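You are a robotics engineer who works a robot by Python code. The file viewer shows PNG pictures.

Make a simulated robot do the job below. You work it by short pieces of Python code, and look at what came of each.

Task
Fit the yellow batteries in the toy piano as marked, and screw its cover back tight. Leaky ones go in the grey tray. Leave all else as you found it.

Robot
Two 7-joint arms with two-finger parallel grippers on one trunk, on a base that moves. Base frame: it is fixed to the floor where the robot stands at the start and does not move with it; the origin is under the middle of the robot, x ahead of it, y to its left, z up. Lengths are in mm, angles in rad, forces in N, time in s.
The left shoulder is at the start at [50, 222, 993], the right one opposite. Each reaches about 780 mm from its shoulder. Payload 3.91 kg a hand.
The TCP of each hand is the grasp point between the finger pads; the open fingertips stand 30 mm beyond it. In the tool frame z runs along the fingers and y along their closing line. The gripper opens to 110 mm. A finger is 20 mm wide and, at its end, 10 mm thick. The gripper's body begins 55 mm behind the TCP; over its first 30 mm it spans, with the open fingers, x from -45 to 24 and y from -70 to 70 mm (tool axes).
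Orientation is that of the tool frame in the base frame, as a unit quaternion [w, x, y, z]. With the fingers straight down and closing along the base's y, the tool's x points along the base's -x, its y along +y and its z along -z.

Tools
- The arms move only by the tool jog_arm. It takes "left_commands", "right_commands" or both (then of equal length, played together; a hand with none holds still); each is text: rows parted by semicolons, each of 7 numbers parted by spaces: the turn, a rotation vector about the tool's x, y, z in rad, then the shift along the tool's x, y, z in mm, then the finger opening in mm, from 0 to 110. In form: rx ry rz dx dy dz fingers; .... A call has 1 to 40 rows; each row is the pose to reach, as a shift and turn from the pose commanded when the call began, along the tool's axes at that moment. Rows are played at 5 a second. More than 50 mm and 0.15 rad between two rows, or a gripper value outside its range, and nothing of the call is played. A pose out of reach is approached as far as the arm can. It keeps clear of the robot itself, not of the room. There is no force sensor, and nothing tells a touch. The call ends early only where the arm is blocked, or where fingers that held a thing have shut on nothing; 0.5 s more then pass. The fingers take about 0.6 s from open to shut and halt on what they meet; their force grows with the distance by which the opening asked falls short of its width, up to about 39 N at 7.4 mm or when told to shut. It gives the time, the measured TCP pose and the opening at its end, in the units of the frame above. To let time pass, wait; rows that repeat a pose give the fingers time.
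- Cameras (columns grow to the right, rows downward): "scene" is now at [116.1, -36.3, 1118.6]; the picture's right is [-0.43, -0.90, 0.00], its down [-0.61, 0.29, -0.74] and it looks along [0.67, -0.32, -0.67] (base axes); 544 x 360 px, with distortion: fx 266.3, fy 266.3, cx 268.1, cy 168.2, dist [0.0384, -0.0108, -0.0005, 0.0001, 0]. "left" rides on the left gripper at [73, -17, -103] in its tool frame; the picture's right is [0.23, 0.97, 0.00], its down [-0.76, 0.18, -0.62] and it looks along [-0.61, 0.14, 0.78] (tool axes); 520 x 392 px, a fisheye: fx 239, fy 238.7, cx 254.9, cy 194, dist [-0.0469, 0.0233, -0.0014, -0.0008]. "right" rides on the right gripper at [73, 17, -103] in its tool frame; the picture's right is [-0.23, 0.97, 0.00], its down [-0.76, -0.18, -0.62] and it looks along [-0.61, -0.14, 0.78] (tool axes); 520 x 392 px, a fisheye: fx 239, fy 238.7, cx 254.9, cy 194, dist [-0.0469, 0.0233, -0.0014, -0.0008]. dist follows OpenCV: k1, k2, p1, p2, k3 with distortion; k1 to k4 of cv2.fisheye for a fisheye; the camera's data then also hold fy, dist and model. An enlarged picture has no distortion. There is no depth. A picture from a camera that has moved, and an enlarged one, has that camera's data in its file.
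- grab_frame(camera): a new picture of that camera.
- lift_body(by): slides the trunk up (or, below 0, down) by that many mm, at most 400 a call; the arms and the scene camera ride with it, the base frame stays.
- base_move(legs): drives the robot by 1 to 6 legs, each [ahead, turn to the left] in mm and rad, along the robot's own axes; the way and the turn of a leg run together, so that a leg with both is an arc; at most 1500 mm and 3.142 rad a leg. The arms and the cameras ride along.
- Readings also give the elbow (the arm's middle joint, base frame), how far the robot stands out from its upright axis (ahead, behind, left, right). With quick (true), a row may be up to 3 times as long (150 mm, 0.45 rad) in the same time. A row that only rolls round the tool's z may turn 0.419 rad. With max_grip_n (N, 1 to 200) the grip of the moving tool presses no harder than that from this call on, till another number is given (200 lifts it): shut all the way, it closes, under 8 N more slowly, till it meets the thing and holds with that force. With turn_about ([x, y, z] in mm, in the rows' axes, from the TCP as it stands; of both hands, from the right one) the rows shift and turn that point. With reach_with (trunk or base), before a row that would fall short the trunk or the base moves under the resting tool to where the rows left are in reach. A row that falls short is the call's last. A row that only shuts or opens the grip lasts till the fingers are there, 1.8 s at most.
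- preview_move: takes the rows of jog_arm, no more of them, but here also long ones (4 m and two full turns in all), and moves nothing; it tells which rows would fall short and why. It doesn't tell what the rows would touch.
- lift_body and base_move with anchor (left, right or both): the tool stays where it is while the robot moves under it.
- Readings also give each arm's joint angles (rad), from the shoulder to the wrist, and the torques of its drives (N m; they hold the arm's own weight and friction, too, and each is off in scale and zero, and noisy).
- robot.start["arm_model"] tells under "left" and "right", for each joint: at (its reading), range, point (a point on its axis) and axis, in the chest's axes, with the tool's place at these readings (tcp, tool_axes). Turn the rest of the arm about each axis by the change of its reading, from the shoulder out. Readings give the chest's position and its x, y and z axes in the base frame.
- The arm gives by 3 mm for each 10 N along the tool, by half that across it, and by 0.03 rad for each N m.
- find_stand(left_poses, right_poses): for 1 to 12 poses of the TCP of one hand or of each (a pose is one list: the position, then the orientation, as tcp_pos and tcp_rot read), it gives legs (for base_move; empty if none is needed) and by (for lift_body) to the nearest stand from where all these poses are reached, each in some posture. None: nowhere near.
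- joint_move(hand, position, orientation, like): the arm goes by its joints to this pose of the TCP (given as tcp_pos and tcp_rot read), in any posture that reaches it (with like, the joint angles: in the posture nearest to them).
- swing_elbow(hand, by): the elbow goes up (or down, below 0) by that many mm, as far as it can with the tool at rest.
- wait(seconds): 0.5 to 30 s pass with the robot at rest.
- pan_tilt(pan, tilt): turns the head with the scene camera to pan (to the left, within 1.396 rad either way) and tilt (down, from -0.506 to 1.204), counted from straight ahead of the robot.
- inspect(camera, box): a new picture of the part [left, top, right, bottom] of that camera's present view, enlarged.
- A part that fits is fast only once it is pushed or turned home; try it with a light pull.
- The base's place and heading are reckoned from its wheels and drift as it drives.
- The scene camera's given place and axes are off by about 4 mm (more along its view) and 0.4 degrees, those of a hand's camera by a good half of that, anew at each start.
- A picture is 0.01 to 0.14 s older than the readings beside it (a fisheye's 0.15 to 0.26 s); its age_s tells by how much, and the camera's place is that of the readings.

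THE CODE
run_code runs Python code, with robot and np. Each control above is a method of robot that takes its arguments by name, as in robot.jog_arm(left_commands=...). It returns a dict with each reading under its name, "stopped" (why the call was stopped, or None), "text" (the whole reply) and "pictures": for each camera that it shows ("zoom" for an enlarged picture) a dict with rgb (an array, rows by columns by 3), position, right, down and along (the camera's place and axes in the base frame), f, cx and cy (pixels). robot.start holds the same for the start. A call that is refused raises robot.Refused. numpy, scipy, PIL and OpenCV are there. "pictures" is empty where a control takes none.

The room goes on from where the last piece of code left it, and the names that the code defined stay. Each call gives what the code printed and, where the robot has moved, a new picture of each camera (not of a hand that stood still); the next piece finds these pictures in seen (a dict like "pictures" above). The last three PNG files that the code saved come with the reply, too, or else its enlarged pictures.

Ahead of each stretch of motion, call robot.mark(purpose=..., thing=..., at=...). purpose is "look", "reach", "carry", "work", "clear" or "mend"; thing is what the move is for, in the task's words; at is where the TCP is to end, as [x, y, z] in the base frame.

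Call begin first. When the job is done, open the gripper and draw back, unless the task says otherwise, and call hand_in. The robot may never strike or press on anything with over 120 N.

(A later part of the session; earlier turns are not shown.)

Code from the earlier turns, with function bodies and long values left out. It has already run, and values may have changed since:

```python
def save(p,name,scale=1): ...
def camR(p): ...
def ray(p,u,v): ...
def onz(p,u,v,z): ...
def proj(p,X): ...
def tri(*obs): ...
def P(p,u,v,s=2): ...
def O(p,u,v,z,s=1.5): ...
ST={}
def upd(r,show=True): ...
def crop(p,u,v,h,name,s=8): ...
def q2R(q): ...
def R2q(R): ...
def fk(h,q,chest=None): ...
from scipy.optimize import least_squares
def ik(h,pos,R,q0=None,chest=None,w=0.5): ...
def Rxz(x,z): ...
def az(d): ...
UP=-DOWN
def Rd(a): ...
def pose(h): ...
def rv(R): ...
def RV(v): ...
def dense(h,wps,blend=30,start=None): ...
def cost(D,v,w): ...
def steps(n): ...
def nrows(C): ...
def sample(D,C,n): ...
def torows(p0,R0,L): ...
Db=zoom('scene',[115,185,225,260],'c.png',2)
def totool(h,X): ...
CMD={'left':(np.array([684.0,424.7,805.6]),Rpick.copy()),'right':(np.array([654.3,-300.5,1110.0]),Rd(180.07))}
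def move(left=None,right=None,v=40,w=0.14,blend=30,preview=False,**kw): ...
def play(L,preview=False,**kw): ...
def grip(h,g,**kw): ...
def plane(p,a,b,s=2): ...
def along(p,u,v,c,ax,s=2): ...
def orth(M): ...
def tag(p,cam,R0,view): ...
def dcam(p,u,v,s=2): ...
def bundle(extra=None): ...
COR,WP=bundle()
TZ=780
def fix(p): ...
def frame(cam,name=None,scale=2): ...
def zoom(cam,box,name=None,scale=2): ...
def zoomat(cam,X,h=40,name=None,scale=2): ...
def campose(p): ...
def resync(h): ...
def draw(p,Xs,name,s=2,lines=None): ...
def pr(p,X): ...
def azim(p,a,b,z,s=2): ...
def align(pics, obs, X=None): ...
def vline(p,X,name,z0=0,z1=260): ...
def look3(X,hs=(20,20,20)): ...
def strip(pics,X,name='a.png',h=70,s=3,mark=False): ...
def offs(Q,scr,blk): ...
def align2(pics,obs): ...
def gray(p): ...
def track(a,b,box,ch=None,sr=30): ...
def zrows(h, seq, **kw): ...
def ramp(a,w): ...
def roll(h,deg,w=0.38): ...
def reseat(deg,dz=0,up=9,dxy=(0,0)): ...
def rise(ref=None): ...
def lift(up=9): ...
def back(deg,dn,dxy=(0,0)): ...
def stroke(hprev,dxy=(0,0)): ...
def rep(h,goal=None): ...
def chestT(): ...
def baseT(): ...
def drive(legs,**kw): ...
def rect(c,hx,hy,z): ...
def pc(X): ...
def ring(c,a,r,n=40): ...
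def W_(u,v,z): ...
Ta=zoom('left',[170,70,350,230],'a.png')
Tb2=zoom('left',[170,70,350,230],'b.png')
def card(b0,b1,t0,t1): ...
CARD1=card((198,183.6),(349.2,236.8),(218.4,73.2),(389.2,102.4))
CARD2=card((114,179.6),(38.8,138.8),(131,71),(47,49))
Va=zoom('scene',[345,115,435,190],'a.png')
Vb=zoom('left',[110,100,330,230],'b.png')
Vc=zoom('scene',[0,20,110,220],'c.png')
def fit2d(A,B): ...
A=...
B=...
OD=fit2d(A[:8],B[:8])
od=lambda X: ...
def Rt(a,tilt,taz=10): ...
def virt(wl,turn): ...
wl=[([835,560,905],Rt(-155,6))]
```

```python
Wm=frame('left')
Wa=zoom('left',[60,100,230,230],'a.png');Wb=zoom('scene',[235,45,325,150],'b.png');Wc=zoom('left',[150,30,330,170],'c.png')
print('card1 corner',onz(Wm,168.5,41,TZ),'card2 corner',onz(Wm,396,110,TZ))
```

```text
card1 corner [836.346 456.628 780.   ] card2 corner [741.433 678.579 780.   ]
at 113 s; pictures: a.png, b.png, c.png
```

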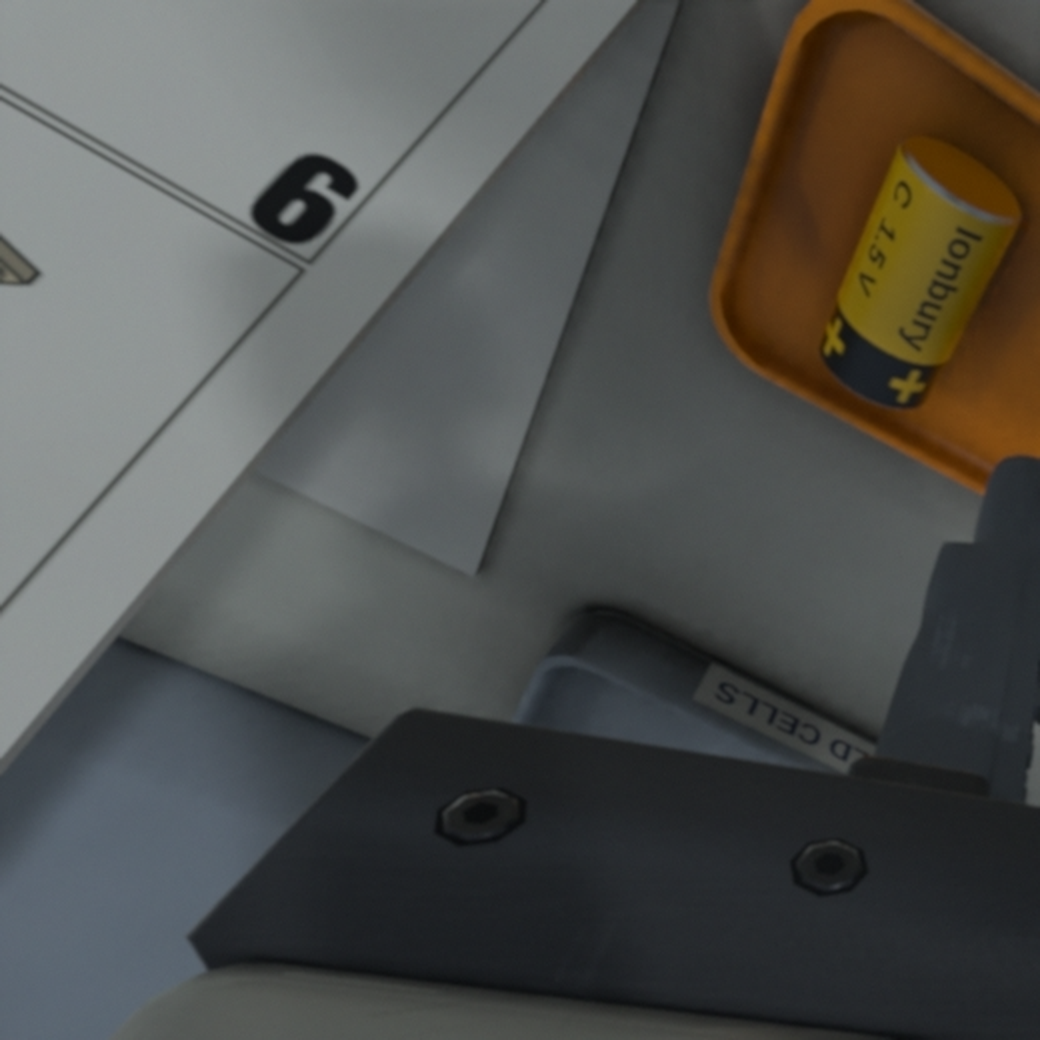

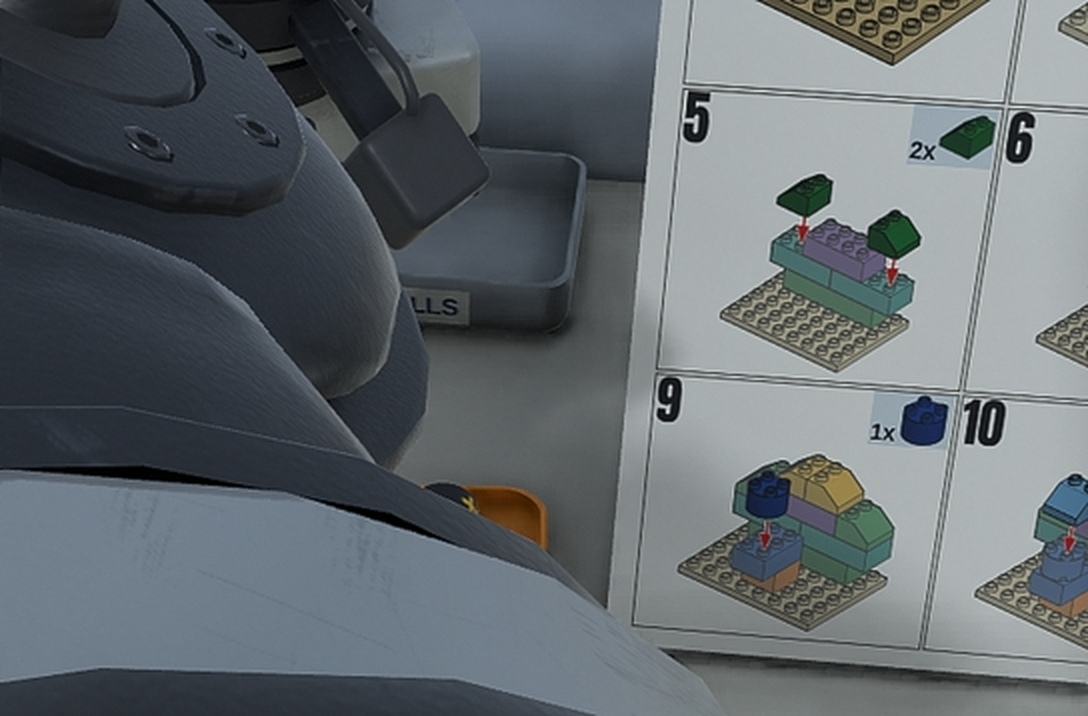

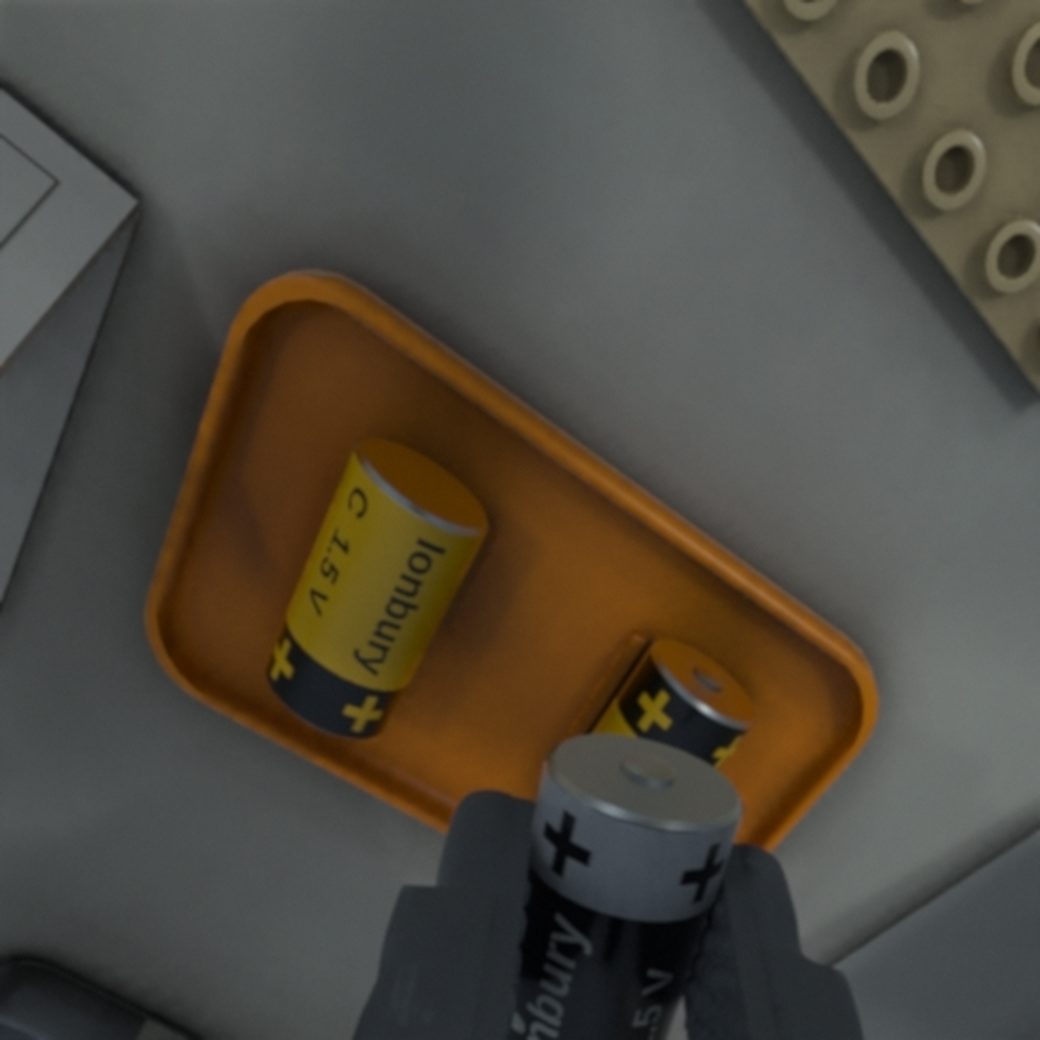

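```python
print('label',tri(P(Wa,694,698),P(Wb,469,292)),tri(P(Wa,712,664),P(Wb,469,325)))
print('rim',[O(Wb,*q,804,2) for q in[(480,283),(560,283),(578,215),(575,156),(510,150)]],O(Wa,555,660,804,2),O(Wa,600,612,781,2))
print('wall',O(Wb,615,181,780,2),O(Wa,120,638,780,2),O(Wa,365,738,780,2))
print('cell2 -end',O(Wc,420,487,795.5,2),'cell1 nub',O(Wc,708,679,795.5,2))
A=[CARD1[0],CARD2[0],WP['pl1']];B=[O(Wc,139,205,781,2),onz(Wm,396,110,TZ),O(Wc,811,-8,788,2)]
OD=(RV([0,0,np.radians(1.0)]),np.zeros(3));OD=(OD[0],np.mean([B[i]-OD[0]@A[i] for i in(0,1)],0)*[1,1,0]);print('tray left',od([1024,631,780]),od([1120,631,780]))
def obstacles():
    pts=[]
    for C,i0,i1,j0,j1 in((CARD1,0,3,1,None),(CARD2,0,3,1,2)):
        a,b,c=od(C[0]),od(C[3]),od(C[1])
        for s_ in np.linspace(0,1,30):
            for t_ in np.linspace(0,1,30): pts.append(a+(b-a)*s_+(c-a)*t_)
        for s_ in np.linspace(0,1,20):
            for t_ in np.linspace(0,1,20):
                X=a+(b-a)*s_;X[2]=780+(X[2]-780)*t_;pts.append(X+(c-a)*0.03)
    return np.array(pts)
def segd(Pn,a,b):
    d=b-a;t=np.clip((Pn-a)@d/(d@d),0,1);return np.linalg.norm(Pn-a-np.outer(t,d),axis=1).min()
HB=[((-24,24),(-62,62),(-125,-55)),((-47,-24),(-22,22),(-105,-55)),((60,98),(-35,0),(-135,-90)),((-10,10),(-35,35),(-55,30))]
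def clearance(p,R,el):
    Pn=obstacles();wr=p-190*R[:,2];Lc=(Pn-p)@R;dh=1e9;xm=-1e9
    for bx in HB:
        lo=np.array([b[0] for b in bx]);hi=np.array([b[1] for b in bx]);dh=min(dh,np.linalg.norm(Lc-np.clip(Lc,lo,hi),axis=1).min())
        xm=max(xm,max((p+R@np.array([x,y,z]))[0] for x in bx[0] for y in bx[1] for z in bx[2]))
    return dict(fore=round(segd(Pn,el,wr)),wrist=round(segd(Pn,wr,p-125*R[:,2])),hand=round(dh),xmax=round(xm))
q=None
for p_,R_ in [([835,560,905],Rt(-155,6)),([950,560,890],Rt(-155,12)),([1050,575,865],Rt(-155,15)),([1055,580,813],Rt(-155,15)),([1055,540,813],Rt(-155,15))]:
    p_=np.array(p_,float);q,e,el=ik('left',p_,R_,q);print(p_,q,el,clearance(p_,R_,el))
```

```text
label (array([1012.339,  524.91 ,  800.124]), [0.32, 0.32]) (array([1014.021,  524.91 ,  783.093]), [0.16, 0.16])
rim [array([1013.798,  520.332,  804.   ]), array([1017.718,  488.045,  804.   ]), array([1066.98 ,  484.644,  804.   ]), array([1112.085,  489.564,  804.   ]), array([1113.417,  518.344,  804.   ])] [1018.754  487.932  804.   ] [1017.749  490.199  781.   ]
wall [1133.617  471.863  780.   ] [1133.84   369.586  780.   ] [1134.554  441.123  780.   ]
cell2 -end [838.277 515.301 795.5  ] cell1 nub [832.318 579.398 795.5  ]
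tray left [1008.412  626.495  780.   ] [1104.397  628.17   780.   ]
[835. 560. 905.] [ 1.009  2.253 -1.481  2.15  -1.573  1.05  -1.636] [ 663.485  763.492 1226.111] {'fore': 140, 'wrist': 121, 'hand': 47, 'xmax': 881}
[950. 560. 890.] [ 1.008  2.017 -1.464  1.729 -1.591  1.03  -1.796] [ 716.092  730.549 1193.668] {'fore': 95, 'wrist': 105, 'hand': 33, 'xmax': 990}
[1050.  575.  865.] [ 1.023  1.764 -1.497  1.208 -1.495  0.985 -2.089] [ 759.358  683.398 1153.626] {'fore': 69, 'wrist': 109, 'hand': 39, 'xmax': 1086}
[1055.  580.  813.] [ 0.962  1.667 -1.613  1.093 -1.387  0.831 -2.138] [ 771.518  662.981 1137.114] {'fore': 53, 'wrist': 120, 'hand': 52, 'xmax': 1091}
[1055.  540.  813.] [ 0.996  1.608 -1.568  1.106 -1.493  0.891 -2.031] [ 778.024  649.232 1127.995] {'fore': 73, 'wrist': 84, 'hand': 16, 'xmax': 1091}
at 113 s; pictures: none, as the robot has not moved
```

```python
RT_=Rt(-165,8)
PT1=np.array([1057,578,818.5])
q,e,el=ik('left',PT1,RT_);print(q,el,clearance(PT1,RT_,el))
robot.mark(purpose='carry',thing='leaky battery',at=PT1.tolist())
wl=[([1040,572,885],RT_),(PT1+[0,0,35],RT_)]
move(left=wl,preview=True)
move(left=wl,v=35,blend=20)
print(clearance(*pose('left'),np.array(ST['left_elbow'])))
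q,e,el=ik('left',PT1,RT_);print(q,el,clearance(PT1,RT_,el))
```

```text
[ 0.967  1.599 -1.567  0.921 -1.249  0.996 -2.483] [ 778.785  647.42  1126.339] {'fore': 58, 'wrist': 128, 'hand': 63, 'xmax': 1100}
8 rows; every row is in reach
rows 9 t 115.1 stopped None
left [1059.   578.4  855. ] z [ 0.136  0.02  -0.99 ] xaz -164.8 g 24.2 
  q [0.995, 1.651, -1.47, 0.958, -1.325, 1.098, -2.47] tau [3.96, 9.02, 5.1, -1.17, -0.13, -0.23, -0.14] elb [772.8, 658.5, 1137.8] chest [283.3, 478.5, 1132.6]
  err [2.  0.4 1.5] [-0.004  0.001  0.001]
{'fore': 68, 'wrist': 125, 'hand': 59, 'xmax': 1102}
[ 0.938  1.6   -1.539  0.923 -1.249  0.996 -2.482] [ 778.839  647.543 1126.367] {'fore': 58, 'wrist': 128, 'hand': 63, 'xmax': 1100}
at 115 s; pictures: scene, left
```

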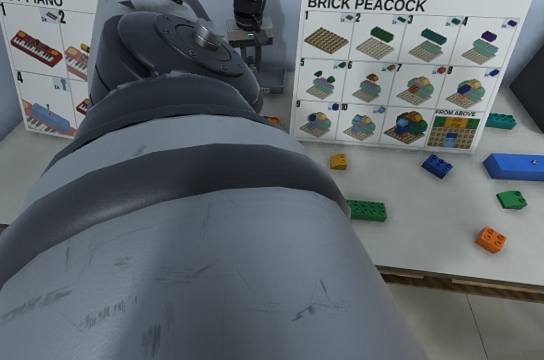

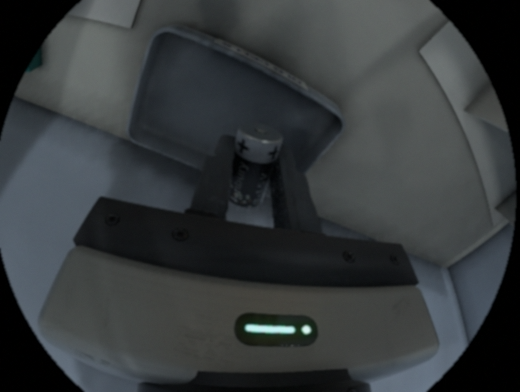

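```python
m=frame('left');print([onz(m,*q,804) for q in[(160,27),(343,120),(128,135),(303,175)]])
g=PT1+[-1.5,-2,-0.5]
move(left=[(g,RT_)],v=14)
robot.mark(purpose='clear',thing='leaky battery',at=(g+[0,0,60]).tolist())
grip('left',42)
Xa=zoom('left',[130,20,390,230],'a.png')
q=None
for p_,R_ in [(g+[-5,0,65],RT_),([857,581,880],Rd(-175.5)),([857,581,816],Rd(-175.5))]:
    p_=np.array(p_,float);q,e,el=ik('left',p_,R_,q);print(p_,q,el,clearance(p_,R_,el))
```

```text
[array([1015.591,  490.932,  804.   ]), array([1017.872,  626.763,  804.   ]), array([1106.268,  488.989,  804.   ]), array([1075.274,  631.969,  804.   ])]
rows 4 t 116.2 stopped None
left [1057.5  576.8  819.6] z [ 0.136  0.022 -0.99 ] xaz -164.9 g 24.2 
  q [0.935, 1.595, -1.534, 0.913, -1.243, 1.0, -2.489] tau [4.38, 7.98, 3.67, -0.64, 0.22, -0.25, -0.06] elb [777.4, 646.3, 1124.1] chest [282.6, 478.5, 1132.7]
  err [2.  0.8 1.6] [-0.002  0.001  0.001]
rows 1 t 116.9 stopped None
left [1056.3  575.2  817.5] z [ 0.136  0.022 -0.99 ] xaz -164.9 g 42.3 
  q [0.934, 1.592, -1.536, 0.913, -1.241, 0.997, -2.487] tau [5.17, 9.33, 4.11, -0.98, -0.01, -0.24, -0.08] elb [777.2, 643.1, 1127.3] chest [283.0, 478.5, 1132.5]
  err [ 0.8 -0.8 -0.5] [-0.002  0.001  0.001]
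[1050.5  576.   883. ] [ 0.984  1.721 -1.378  1.067 -1.389  1.163 -2.407] [ 765.683  672.721 1149.745] {'fore': 79, 'wrist': 121, 'hand': 57, 'xmax': 1094}
[857. 581. 880.] [ 0.976  2.185 -1.55   1.953 -1.41   1.012 -2.21 ] [ 680.407  753.429 1219.966] {'fore': 93, 'wrist': 87, 'hand': 23, 'xmax': 906}
[857. 581. 816.] [ 0.955  2.053 -1.717  1.881 -1.484  0.827 -2.163] [ 708.903  735.672 1199.785] {'fore': 76, 'wrist': 87, 'hand': 29, 'xmax': 906}
at 117 s; pictures: scene, left, a.png
```

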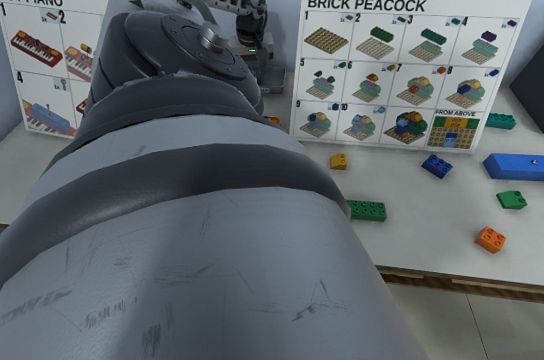

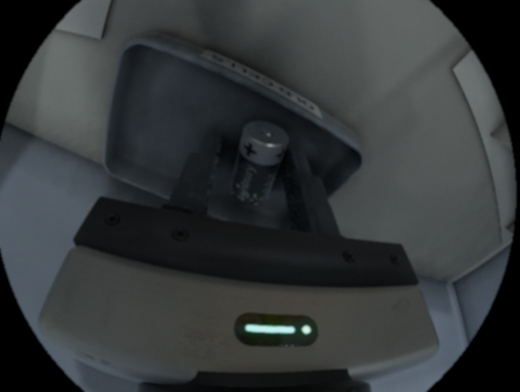

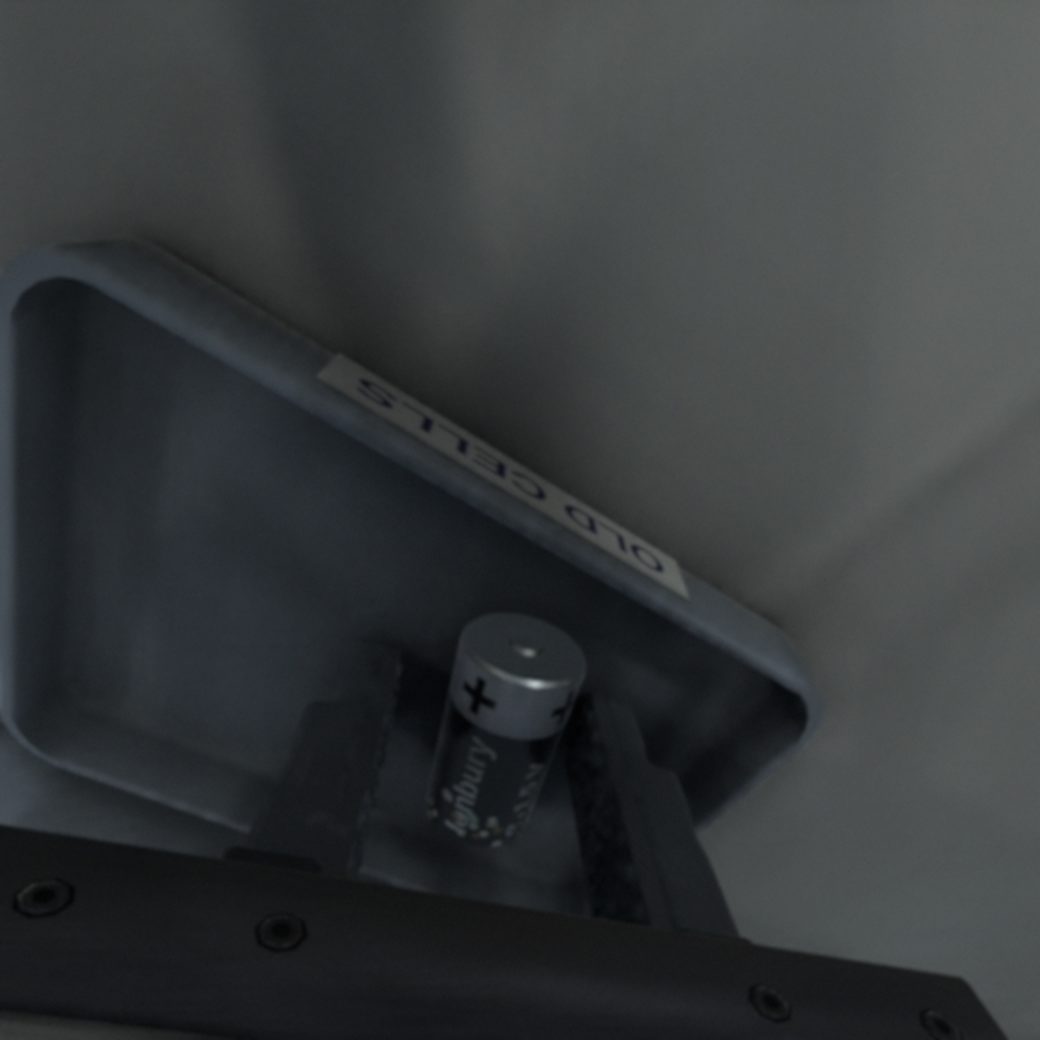

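```python
robot.mark(purpose='reach',thing='yellow battery',at=[857,581.5,816])
move(left=[(g+[-6,0,62],RT_),([857,581.5,868],Rd(-175),42)],v=35,blend=25)
Ya=zoom('left',[200,70,320,190],'a.png');Yb=zoom('left',[110,50,230,170],'b.png')
```

```text
rows 9 t 119.1 stopped None
left [856.9 582.6 868.1] z [ 0.002  0.    -1.   ] xaz -175.0 g 42.3 
  q [1.004, 2.164, -1.599, 1.939, -1.438, 0.991, -2.194] tau [0.76, 5.93, 4.91, -0.3, 0.19, 0.11, -0.22] elb [683.6, 747.0, 1212.2] chest [283.2, 478.5, 1133.0]
  err [-0.1  1.1  0.1] [ 0.    -0.002  0.001]
at 119 s; pictures: scene, left, a.png, b.png
```

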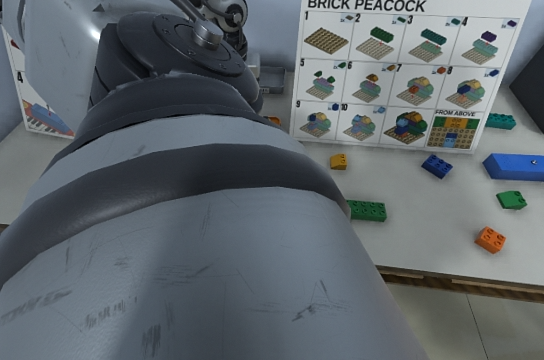

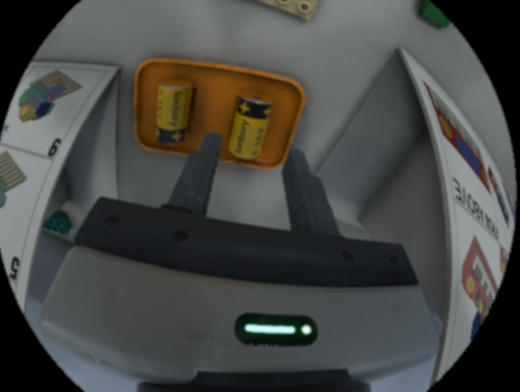

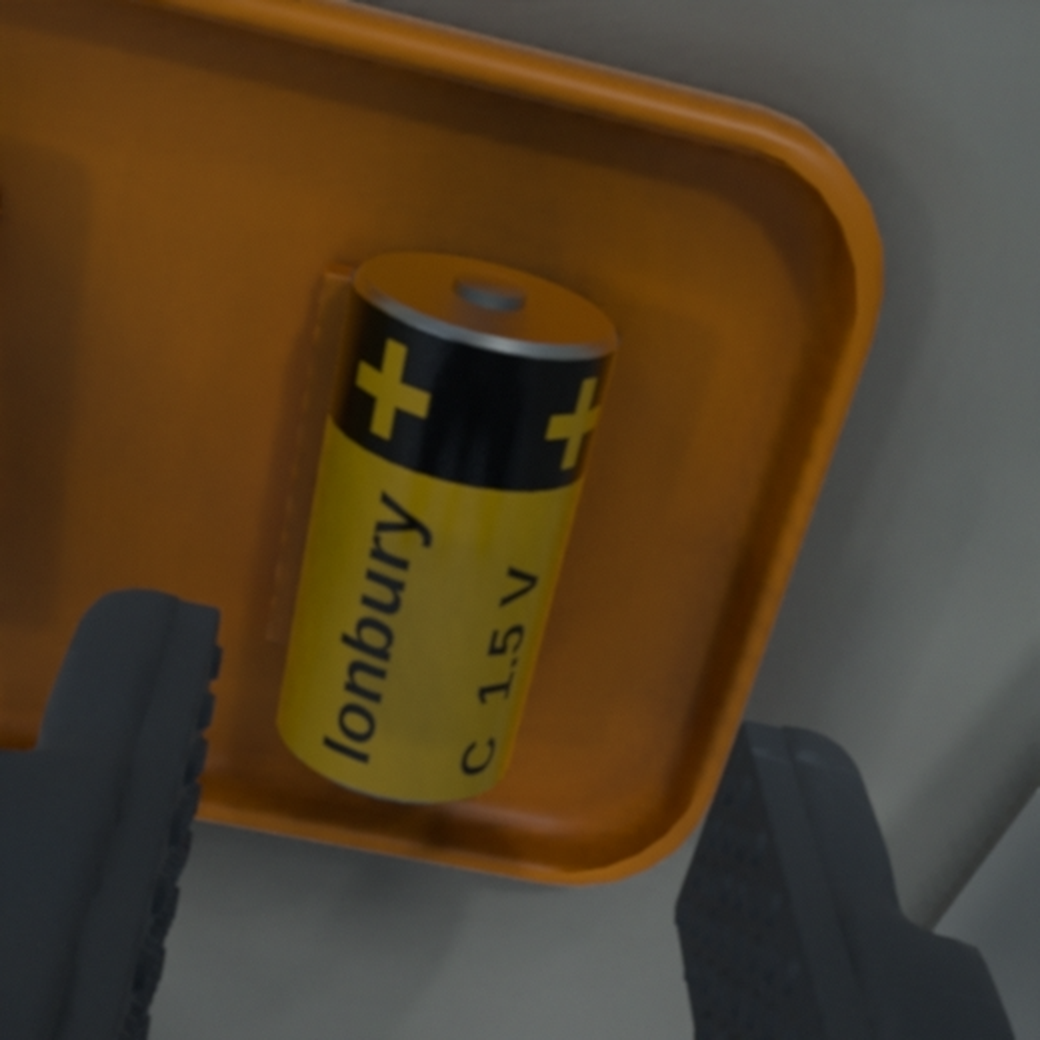

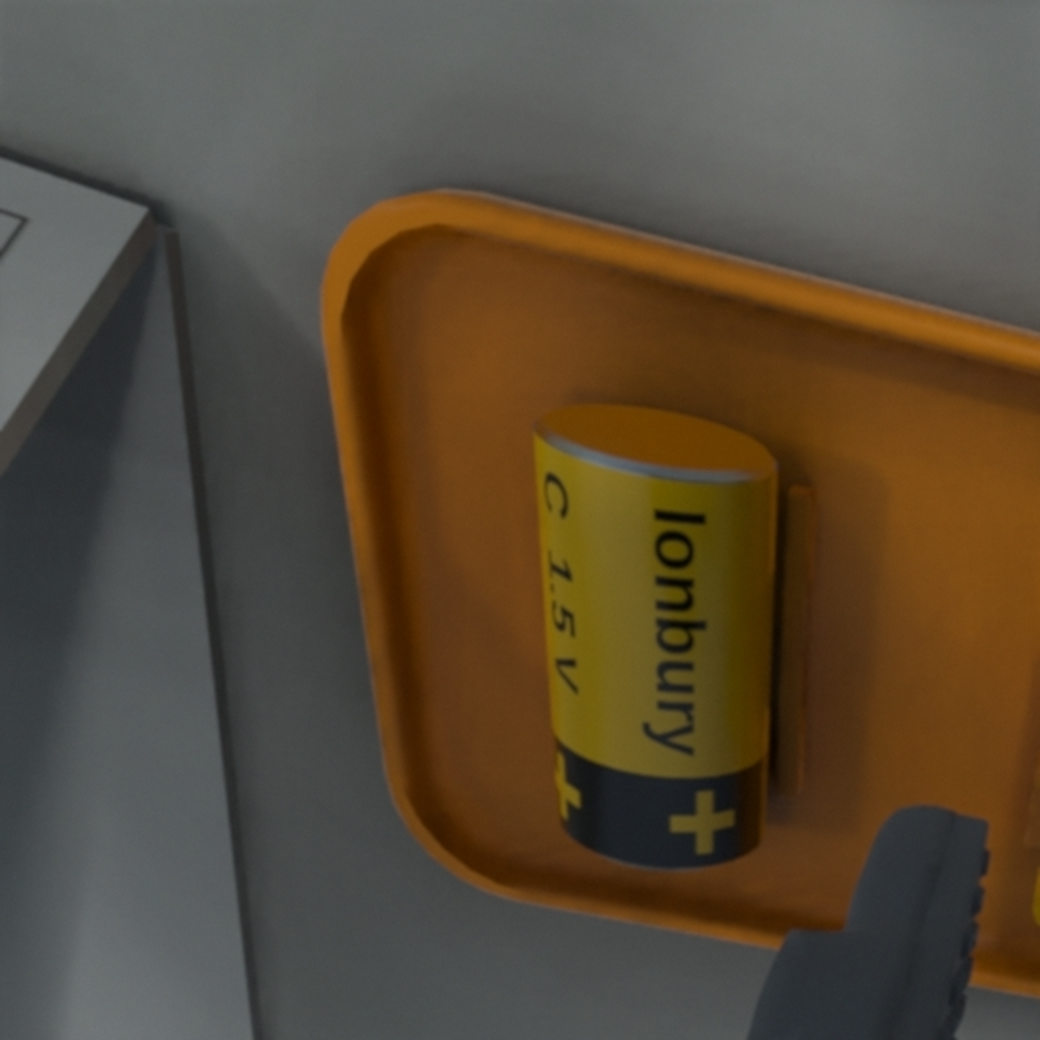

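```python
def fitcell(p,sides,rings,x0,r=13.1,fixed=None):
    # pose in the tool frame: centre (of the 50 mm cell), yaw, pitch; rings: {s: pts}, s along the axis from the centre
    pt,Rt_=campose(p)
    def tr(u,v):
        o,d=ray(*P(p,u,v));return Rt_.T@(o-pt),Rt_.T@d
    S=[tr(*q) for q in sides];Rg={s_:[tr(*q) for q in v] for s_,v in rings.items()}
    def f(x):
        c=x[:3];a=np.array([1,x[3],x[4]]);a/=np.linalg.norm(a);res=[]
        for o,d in S:
            n=np.cross(a,d);res.append(abs((o-c)@n)/np.linalg.norm(n)-r)
        for s_,v in Rg.items():
            rg=np.array(ring(c+a*s_,a,r,720))
            for o,d in v:
                e=np.cross(rg-o,d);i=np.argmin((e*e).sum(1));t=np.cross(a,rg[i]-c-a*s_);n=np.cross(t,d);res.append((rg[i]-o)@n/np.linalg.norm(n))
        res.append((x[4]-(fixed or 0))/0.01*0.3)
        return np.array(res)
    s_=least_squares(f,x0);print('cell in tool',s_.x,'rms %.2f'%s_.fun.std());return s_.x
xo=fitcell(Tb2,[(400,485),(389,575),(624,520),(596,615),(523,815)],{12.5:[(420,610),(480,630),(540,636),(580,628)],-25:[(400,842),(455,857),(500,846)],23.5:[(450,432),(520,437),(590,461)]},[0,0,20,0,0.])
xn=fitcell(Ya,[(349,300),(329,420),(300,590),(277,722),(617,355),(586,475),(545,630),(507,768)],{12.5:[(360,445),(420,472),(480,487),(540,491)],-25:[(310,770),(370,796),(430,803),(480,794)],23.5:[(400,251),(480,260),(560,286)]},[0,0,70,0,0.])
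def celllines(p,x,ss=(-25,12.5,23.5)):
    pt,R=campose(p);a=R@np.array([1,x[3],x[4]]);a/=np.linalg.norm(a);return [ring(pt+R@x[:3]+a*s_,a,13.1) for s_ in ss]
draw(Tb2,[],'a.png',lines=celllines(Tb2,xo));draw(Ya,[],'b.png',lines=celllines(Ya,xn))
pt,R=campose(Ya);print(pt+R@xn[:3],pt-CMD['left'][0], 'plus',tri(P(Ya,392,390),P(Wc,654,711)),'nub',tri(P(Ya,490,292),P(Wc,708,679)))
print('rib',R.T@(O(Ya,327,275,785,2)-pt),R.T@(O(Ya,269,640,785,2)-pt),'rim',R.T@(O(Ya,795,520,792,2)-pt))
```

```text
cell in tool [-5.162  1.356 23.53  -0.005 -0.054] rms 0.64
cell in tool [ 1.031 -1.924 76.154 -0.013 -0.056] rms 0.55
[856.238 579.741 794.223] [0.144 0.188 2.378] plus (array([836.792, 569.581, 815.252]), [0.22, 0.22]) nub (array([828.583, 576.045, 806.531]), [0.21, 0.21])
rib [ 21.437 -17.861  85.374] [-18.738 -17.349  85.355] rim [10.417 34.492 78.41 ]
at 119 s; pictures: a.png, b.png
```

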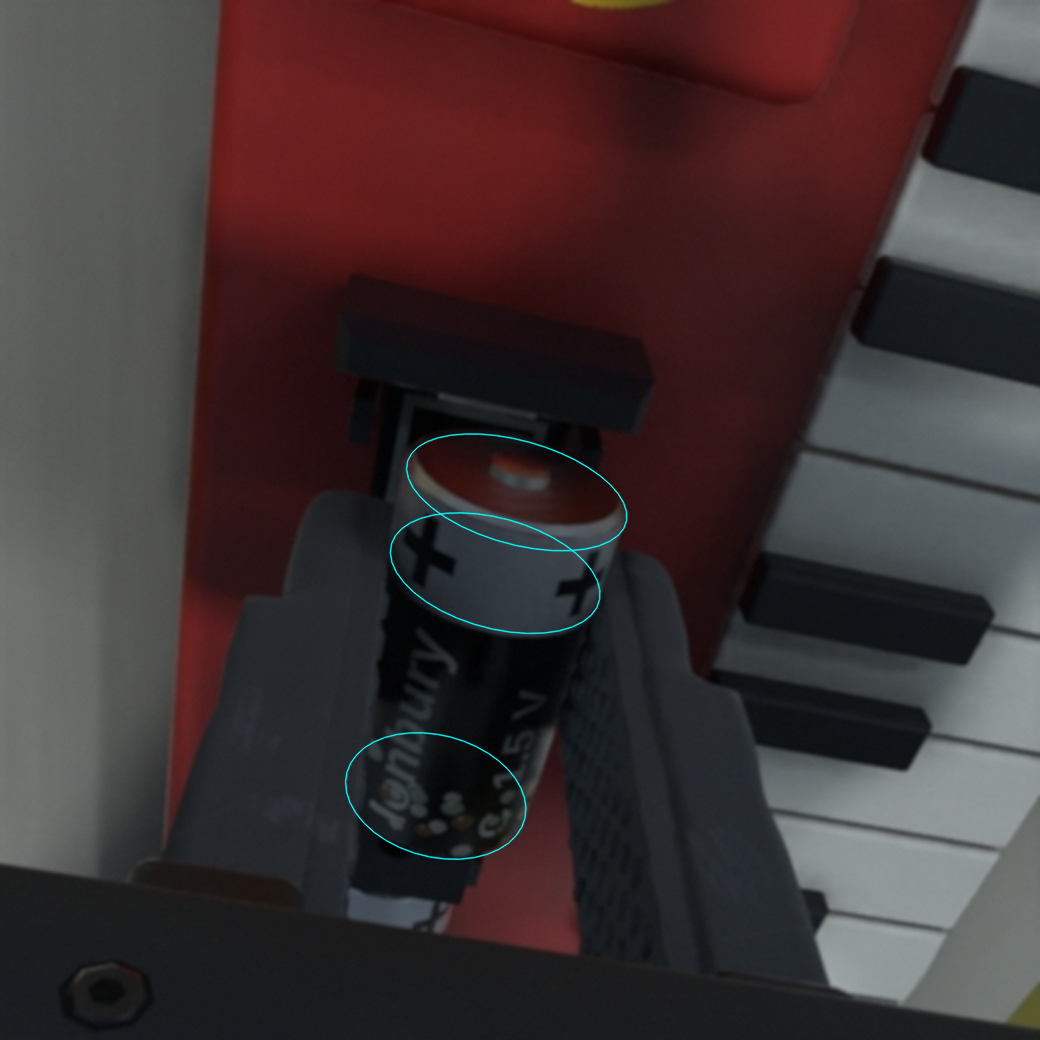

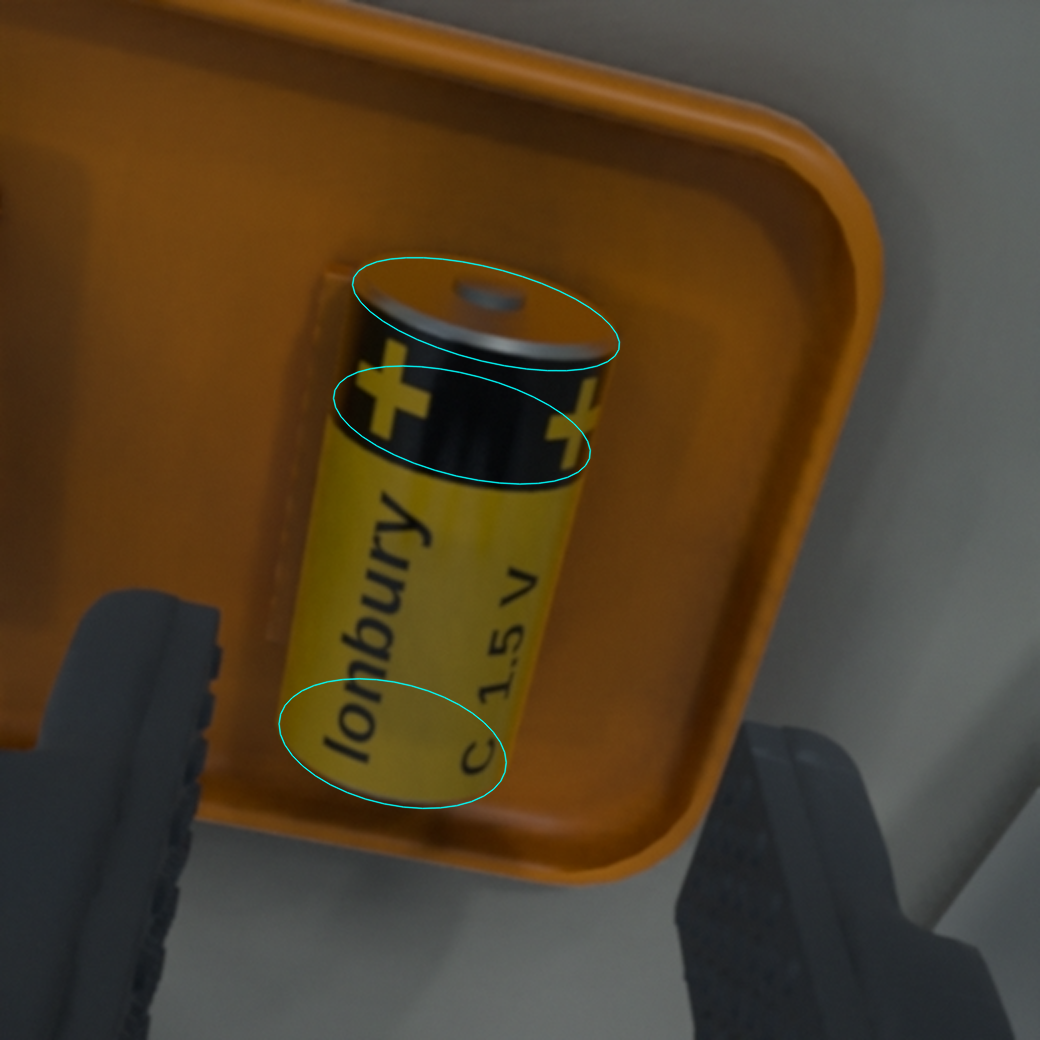

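```python
def cellres(p,sides,rings,x,sh):
    pt,Rt_=campose(p);r=sh[0];c=x[:3];a=np.array([1,x[3],x[4] if len(x)>4 else 0]);a/=np.linalg.norm(a);res=[]
    def tr(u,v):
        o,d=ray(*P(p,u,v));return Rt_.T@(o-pt),Rt_.T@d
    for q in sides:
        o,d=tr(*q);n=np.cross(a,d);res.append(abs((o-c)@n)/np.linalg.norm(n)-r)
    for k,v in rings.items():
        s_,rr={'band':(sh[1],r),'top':(sh[2],r-.5),'lab':(sh[3],r),'neg':(-24.3,r)}[k];rg=np.array(ring(c+a*s_,a,rr,360))
        for q in v:
            o,d=tr(*q);e=np.cross(rg-o,d);i=np.argmin((e*e).sum(1));t=np.cross(a,rg[i]-c-a*s_);n=np.cross(t,d);res.append((rg[i]-o)@n/np.linalg.norm(n))
    return res
Do=(Tb2,[(400,485),(389,575),(624,520),(596,615),(523,815)],{'band':[(420,610),(480,630),(540,636),(580,628)],'neg':[(400,842),(455,857),(500,846)],'top':[(450,432),(520,437),(590,461)],'lab':[(440,503),(500,526),(560,535),(605,529)]})
Dn=(Ya,[(349,300),(329,420),(300,590),(277,722),(617,355),(586,475),(545,630),(507,768)],{'band':[(360,445),(420,472),(480,487),(540,491)],'neg':[(310,770),(370,796),(430,803),(480,794)],'top':[(400,251),(480,260),(560,286)],'lab':[(400,323),(470,347),(540,359),(590,360)]})
s_=least_squares(lambda x:np.r_[cellres(*Do,x[:4],x[8:]),cellres(*Dn,x[4:8],x[8:]),(x[2]-20)/.3],[0,0,20,0,2,-2,72,0,13,11,23,22.])
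print(s_.x,s_.fun.std());xo=s_.x[:4];xn=s_.x[4:8];SH=s_.x[8:]
pt,R=campose(Ya);print(pt+R@xn[:3])
pt,R=campose(Ta);print('old seat: wall inner top, post corner, bore in tool',[R.T@(O(Ta,*q,z,2)-pt) for q,z in[((686,498),827.7),((362,430),827.7),((514,886),836),((411,927),836)]])
```

```text
[-1.888  0.844 19.998 -0.003  4.394 -2.395 69.892 -0.008 12.697  9.43
 22.611 21.801] 0.22436922284308686
[852.93  578.982 800.486]
old seat: wall inner top, post corner, bore in tool [array([24.382, 18.627, 15.182]), array([ 23.954, -17.347,  15.251]), array([-28.974,  12.159,   6.731]), array([-39.447,   0.387,   6.722])]
at 119 s; pictures: none, as the robot has not moved
```

```python
p,R=CMD['left'];RY=R@RV([0,0,-0.005])
g=p+R@np.array([3.7,-3.2,49.5])
robot.mark(purpose='reach',thing='yellow battery',at=g.tolist())
move(left=[(g+[0,0,25],RY,38),(g,RY,38)],v=20,blend=10)
Yc=zoom('left',[170,70,350,230],'a.png')
def celllines(p,x):
    pt,R=campose(p);a=R@np.array([1,x[3],0]);a/=np.linalg.norm(a);return [ring(pt+R@np.array(x[:3])+a*s_,a,SH[0]) for s_ in(-24.3,SH[1],SH[3])]
draw(Yc,[],'b.png',lines=celllines(Yc,[0.7,0.8,20.4,0]))
```

```text
rows 4 t 120.3 stopped None
left [852.9 579.1 817.6] z [ 0.  0. -1.] xaz -175.0 g 38.3 
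  q [0.976, 2.061, -1.721, 1.897, -1.501, 0.843, -2.138] tau [0.36, 5.61, 4.63, 0.03, 0.03, -0.15, -0.13] elb [704.9, 736.5, 1199.1] chest [283.1, 478.5, 1133.0]
  err [-0.693  1.11  -0.9  ] [-0.    -0.    -0.004]
at 120 s; pictures: scene, left, a.png, b.png
```

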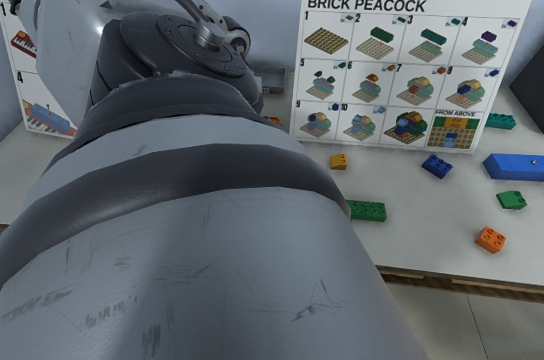

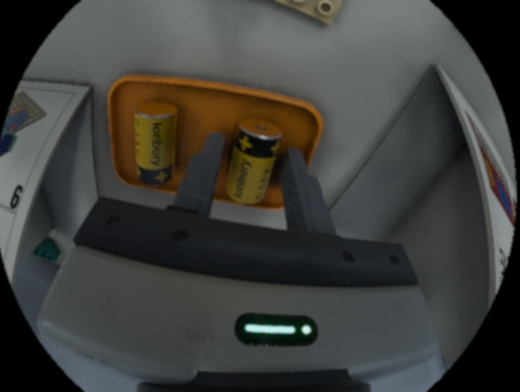

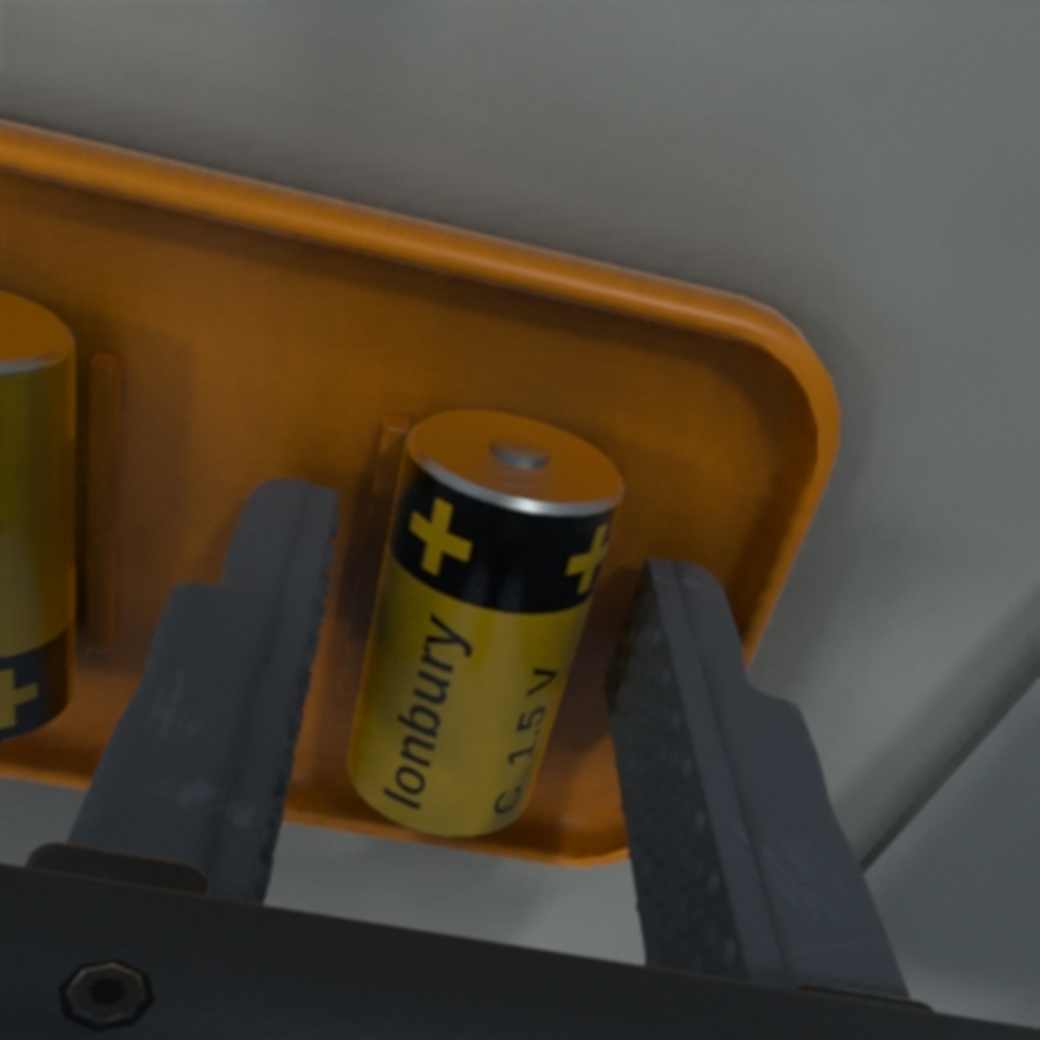

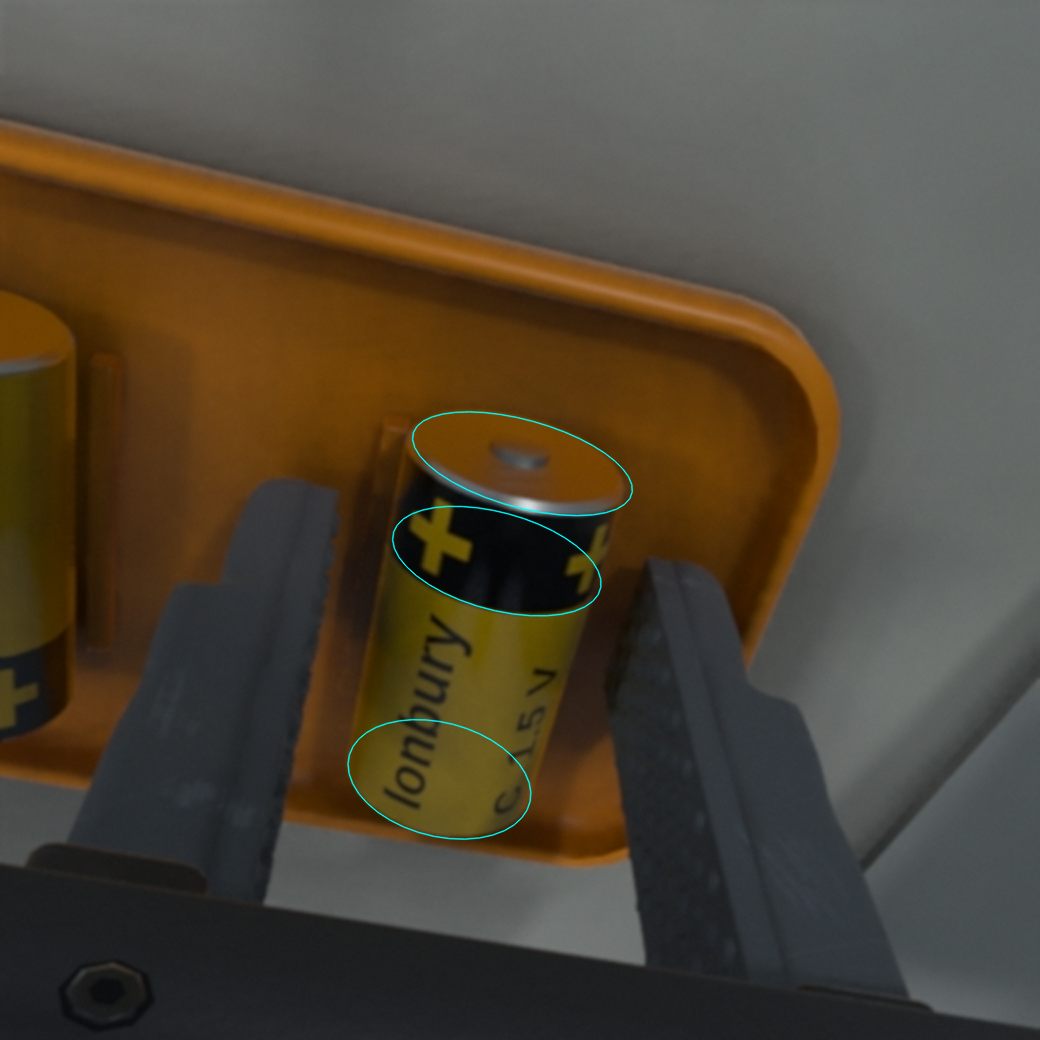

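```python
grip('left',0)
Yd=zoom('left',[170,70,350,230],'a.png')
bp,bR=baseT();CARRY=bp+bR@np.array([290,430,925.]);RCAR=bR@Rd(3)
wl=[(CMD['left'][0]+[0,0,60],RY),(CARRY,RCAR)]
D=dense('left',wl,25,CMD['left']);print(min(clearance(d[0],d[1],np.array([700,740,1200.]))['hand'] for d in D[60::15]))
robot.mark(purpose='carry',thing='yellow battery',at=[722,-288,843])
move(left=wl,v=30,blend=25)
Ye=zoom('left',[170,70,350,230],'b.png')
print(track(Yd,Ye,(200,245,300,400)))
assert ST['left_grip_width']>20
drive([[0,-0.44],[335,0]])
```

```text
rows 1 t 120.9 stopped None
left [852.8 579.2 817.4] z [ 0.  0. -1.] xaz -175.0 g 24.4 
  q [0.976, 2.061, -1.721, 1.897, -1.501, 0.841, -2.138] tau [1.59, 6.0, 4.54, 0.2, 0.06, 0.06, -0.18] elb [707.0, 734.8, 1198.3] chest [283.1, 478.5, 1133.0]
  err [-0.793  1.21  -1.1  ] [-0.    -0.    -0.004]
28
rows 18 t 124.9 stopped None
left [794.1 400.9 923.6] z [-0.    -0.004 -1.   ] xaz -61.8 g 24.4 
  q [0.923, 1.787, -1.084, 2.14, -1.539, 1.372, 0.433] tau [5.86, 6.66, 5.8, 0.73, 0.08, -0.11, -0.23] elb [755.2, 683.7, 1168.8] chest [282.5, 478.4, 1133.4]
  err [ 0.737  0.778 -1.4  ] [-0.004  0.    -0.003]
(array([ 0.169, -0.348]), 0.8289451599121094)
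t 128.5 stopped: None
left [719.1, -127.7, 923.6] [0.0, 0.73, -0.684, 0.001] g 24.4 q [0.922, 1.784, -1.08, 2.138, -1.541, 1.381, 0.435] tau [5.33, 6.0, 5.21, 0.39, 0.1, -0.11, -0.18] elb [805.9, 143.1, 1168.4]
right [38.4, -246.4, 1077.7] [-0.003, 0.69, 0.724, 0.002] g 29.2 q [-0.742, 2.21, 0.986, 1.897, -1.096, 1.55, -2.36] tau [11.33, 3.63, 5.76, -1.49, -0.03, -0.05, 0.02] elb [-160.2, -39.7, 1266.9]
base [288.5, 152.5, -1.554] chest [285.3, 154.1, 1133.1] out [445.0, 293.0, 578.0, 524.0]
left meas-cmd [ 1.587  1.669 -1.23 ] [ 1.878  1.432 -0.098] [-0.001 -0.001 -0.003]
right meas-cmd [ 2.396 -0.617 -0.622] [ 1.372  1.108 -0.328] [0.002 0.    0.   ]
at 128 s; pictures: scene, right, left, a.png, b.png
```

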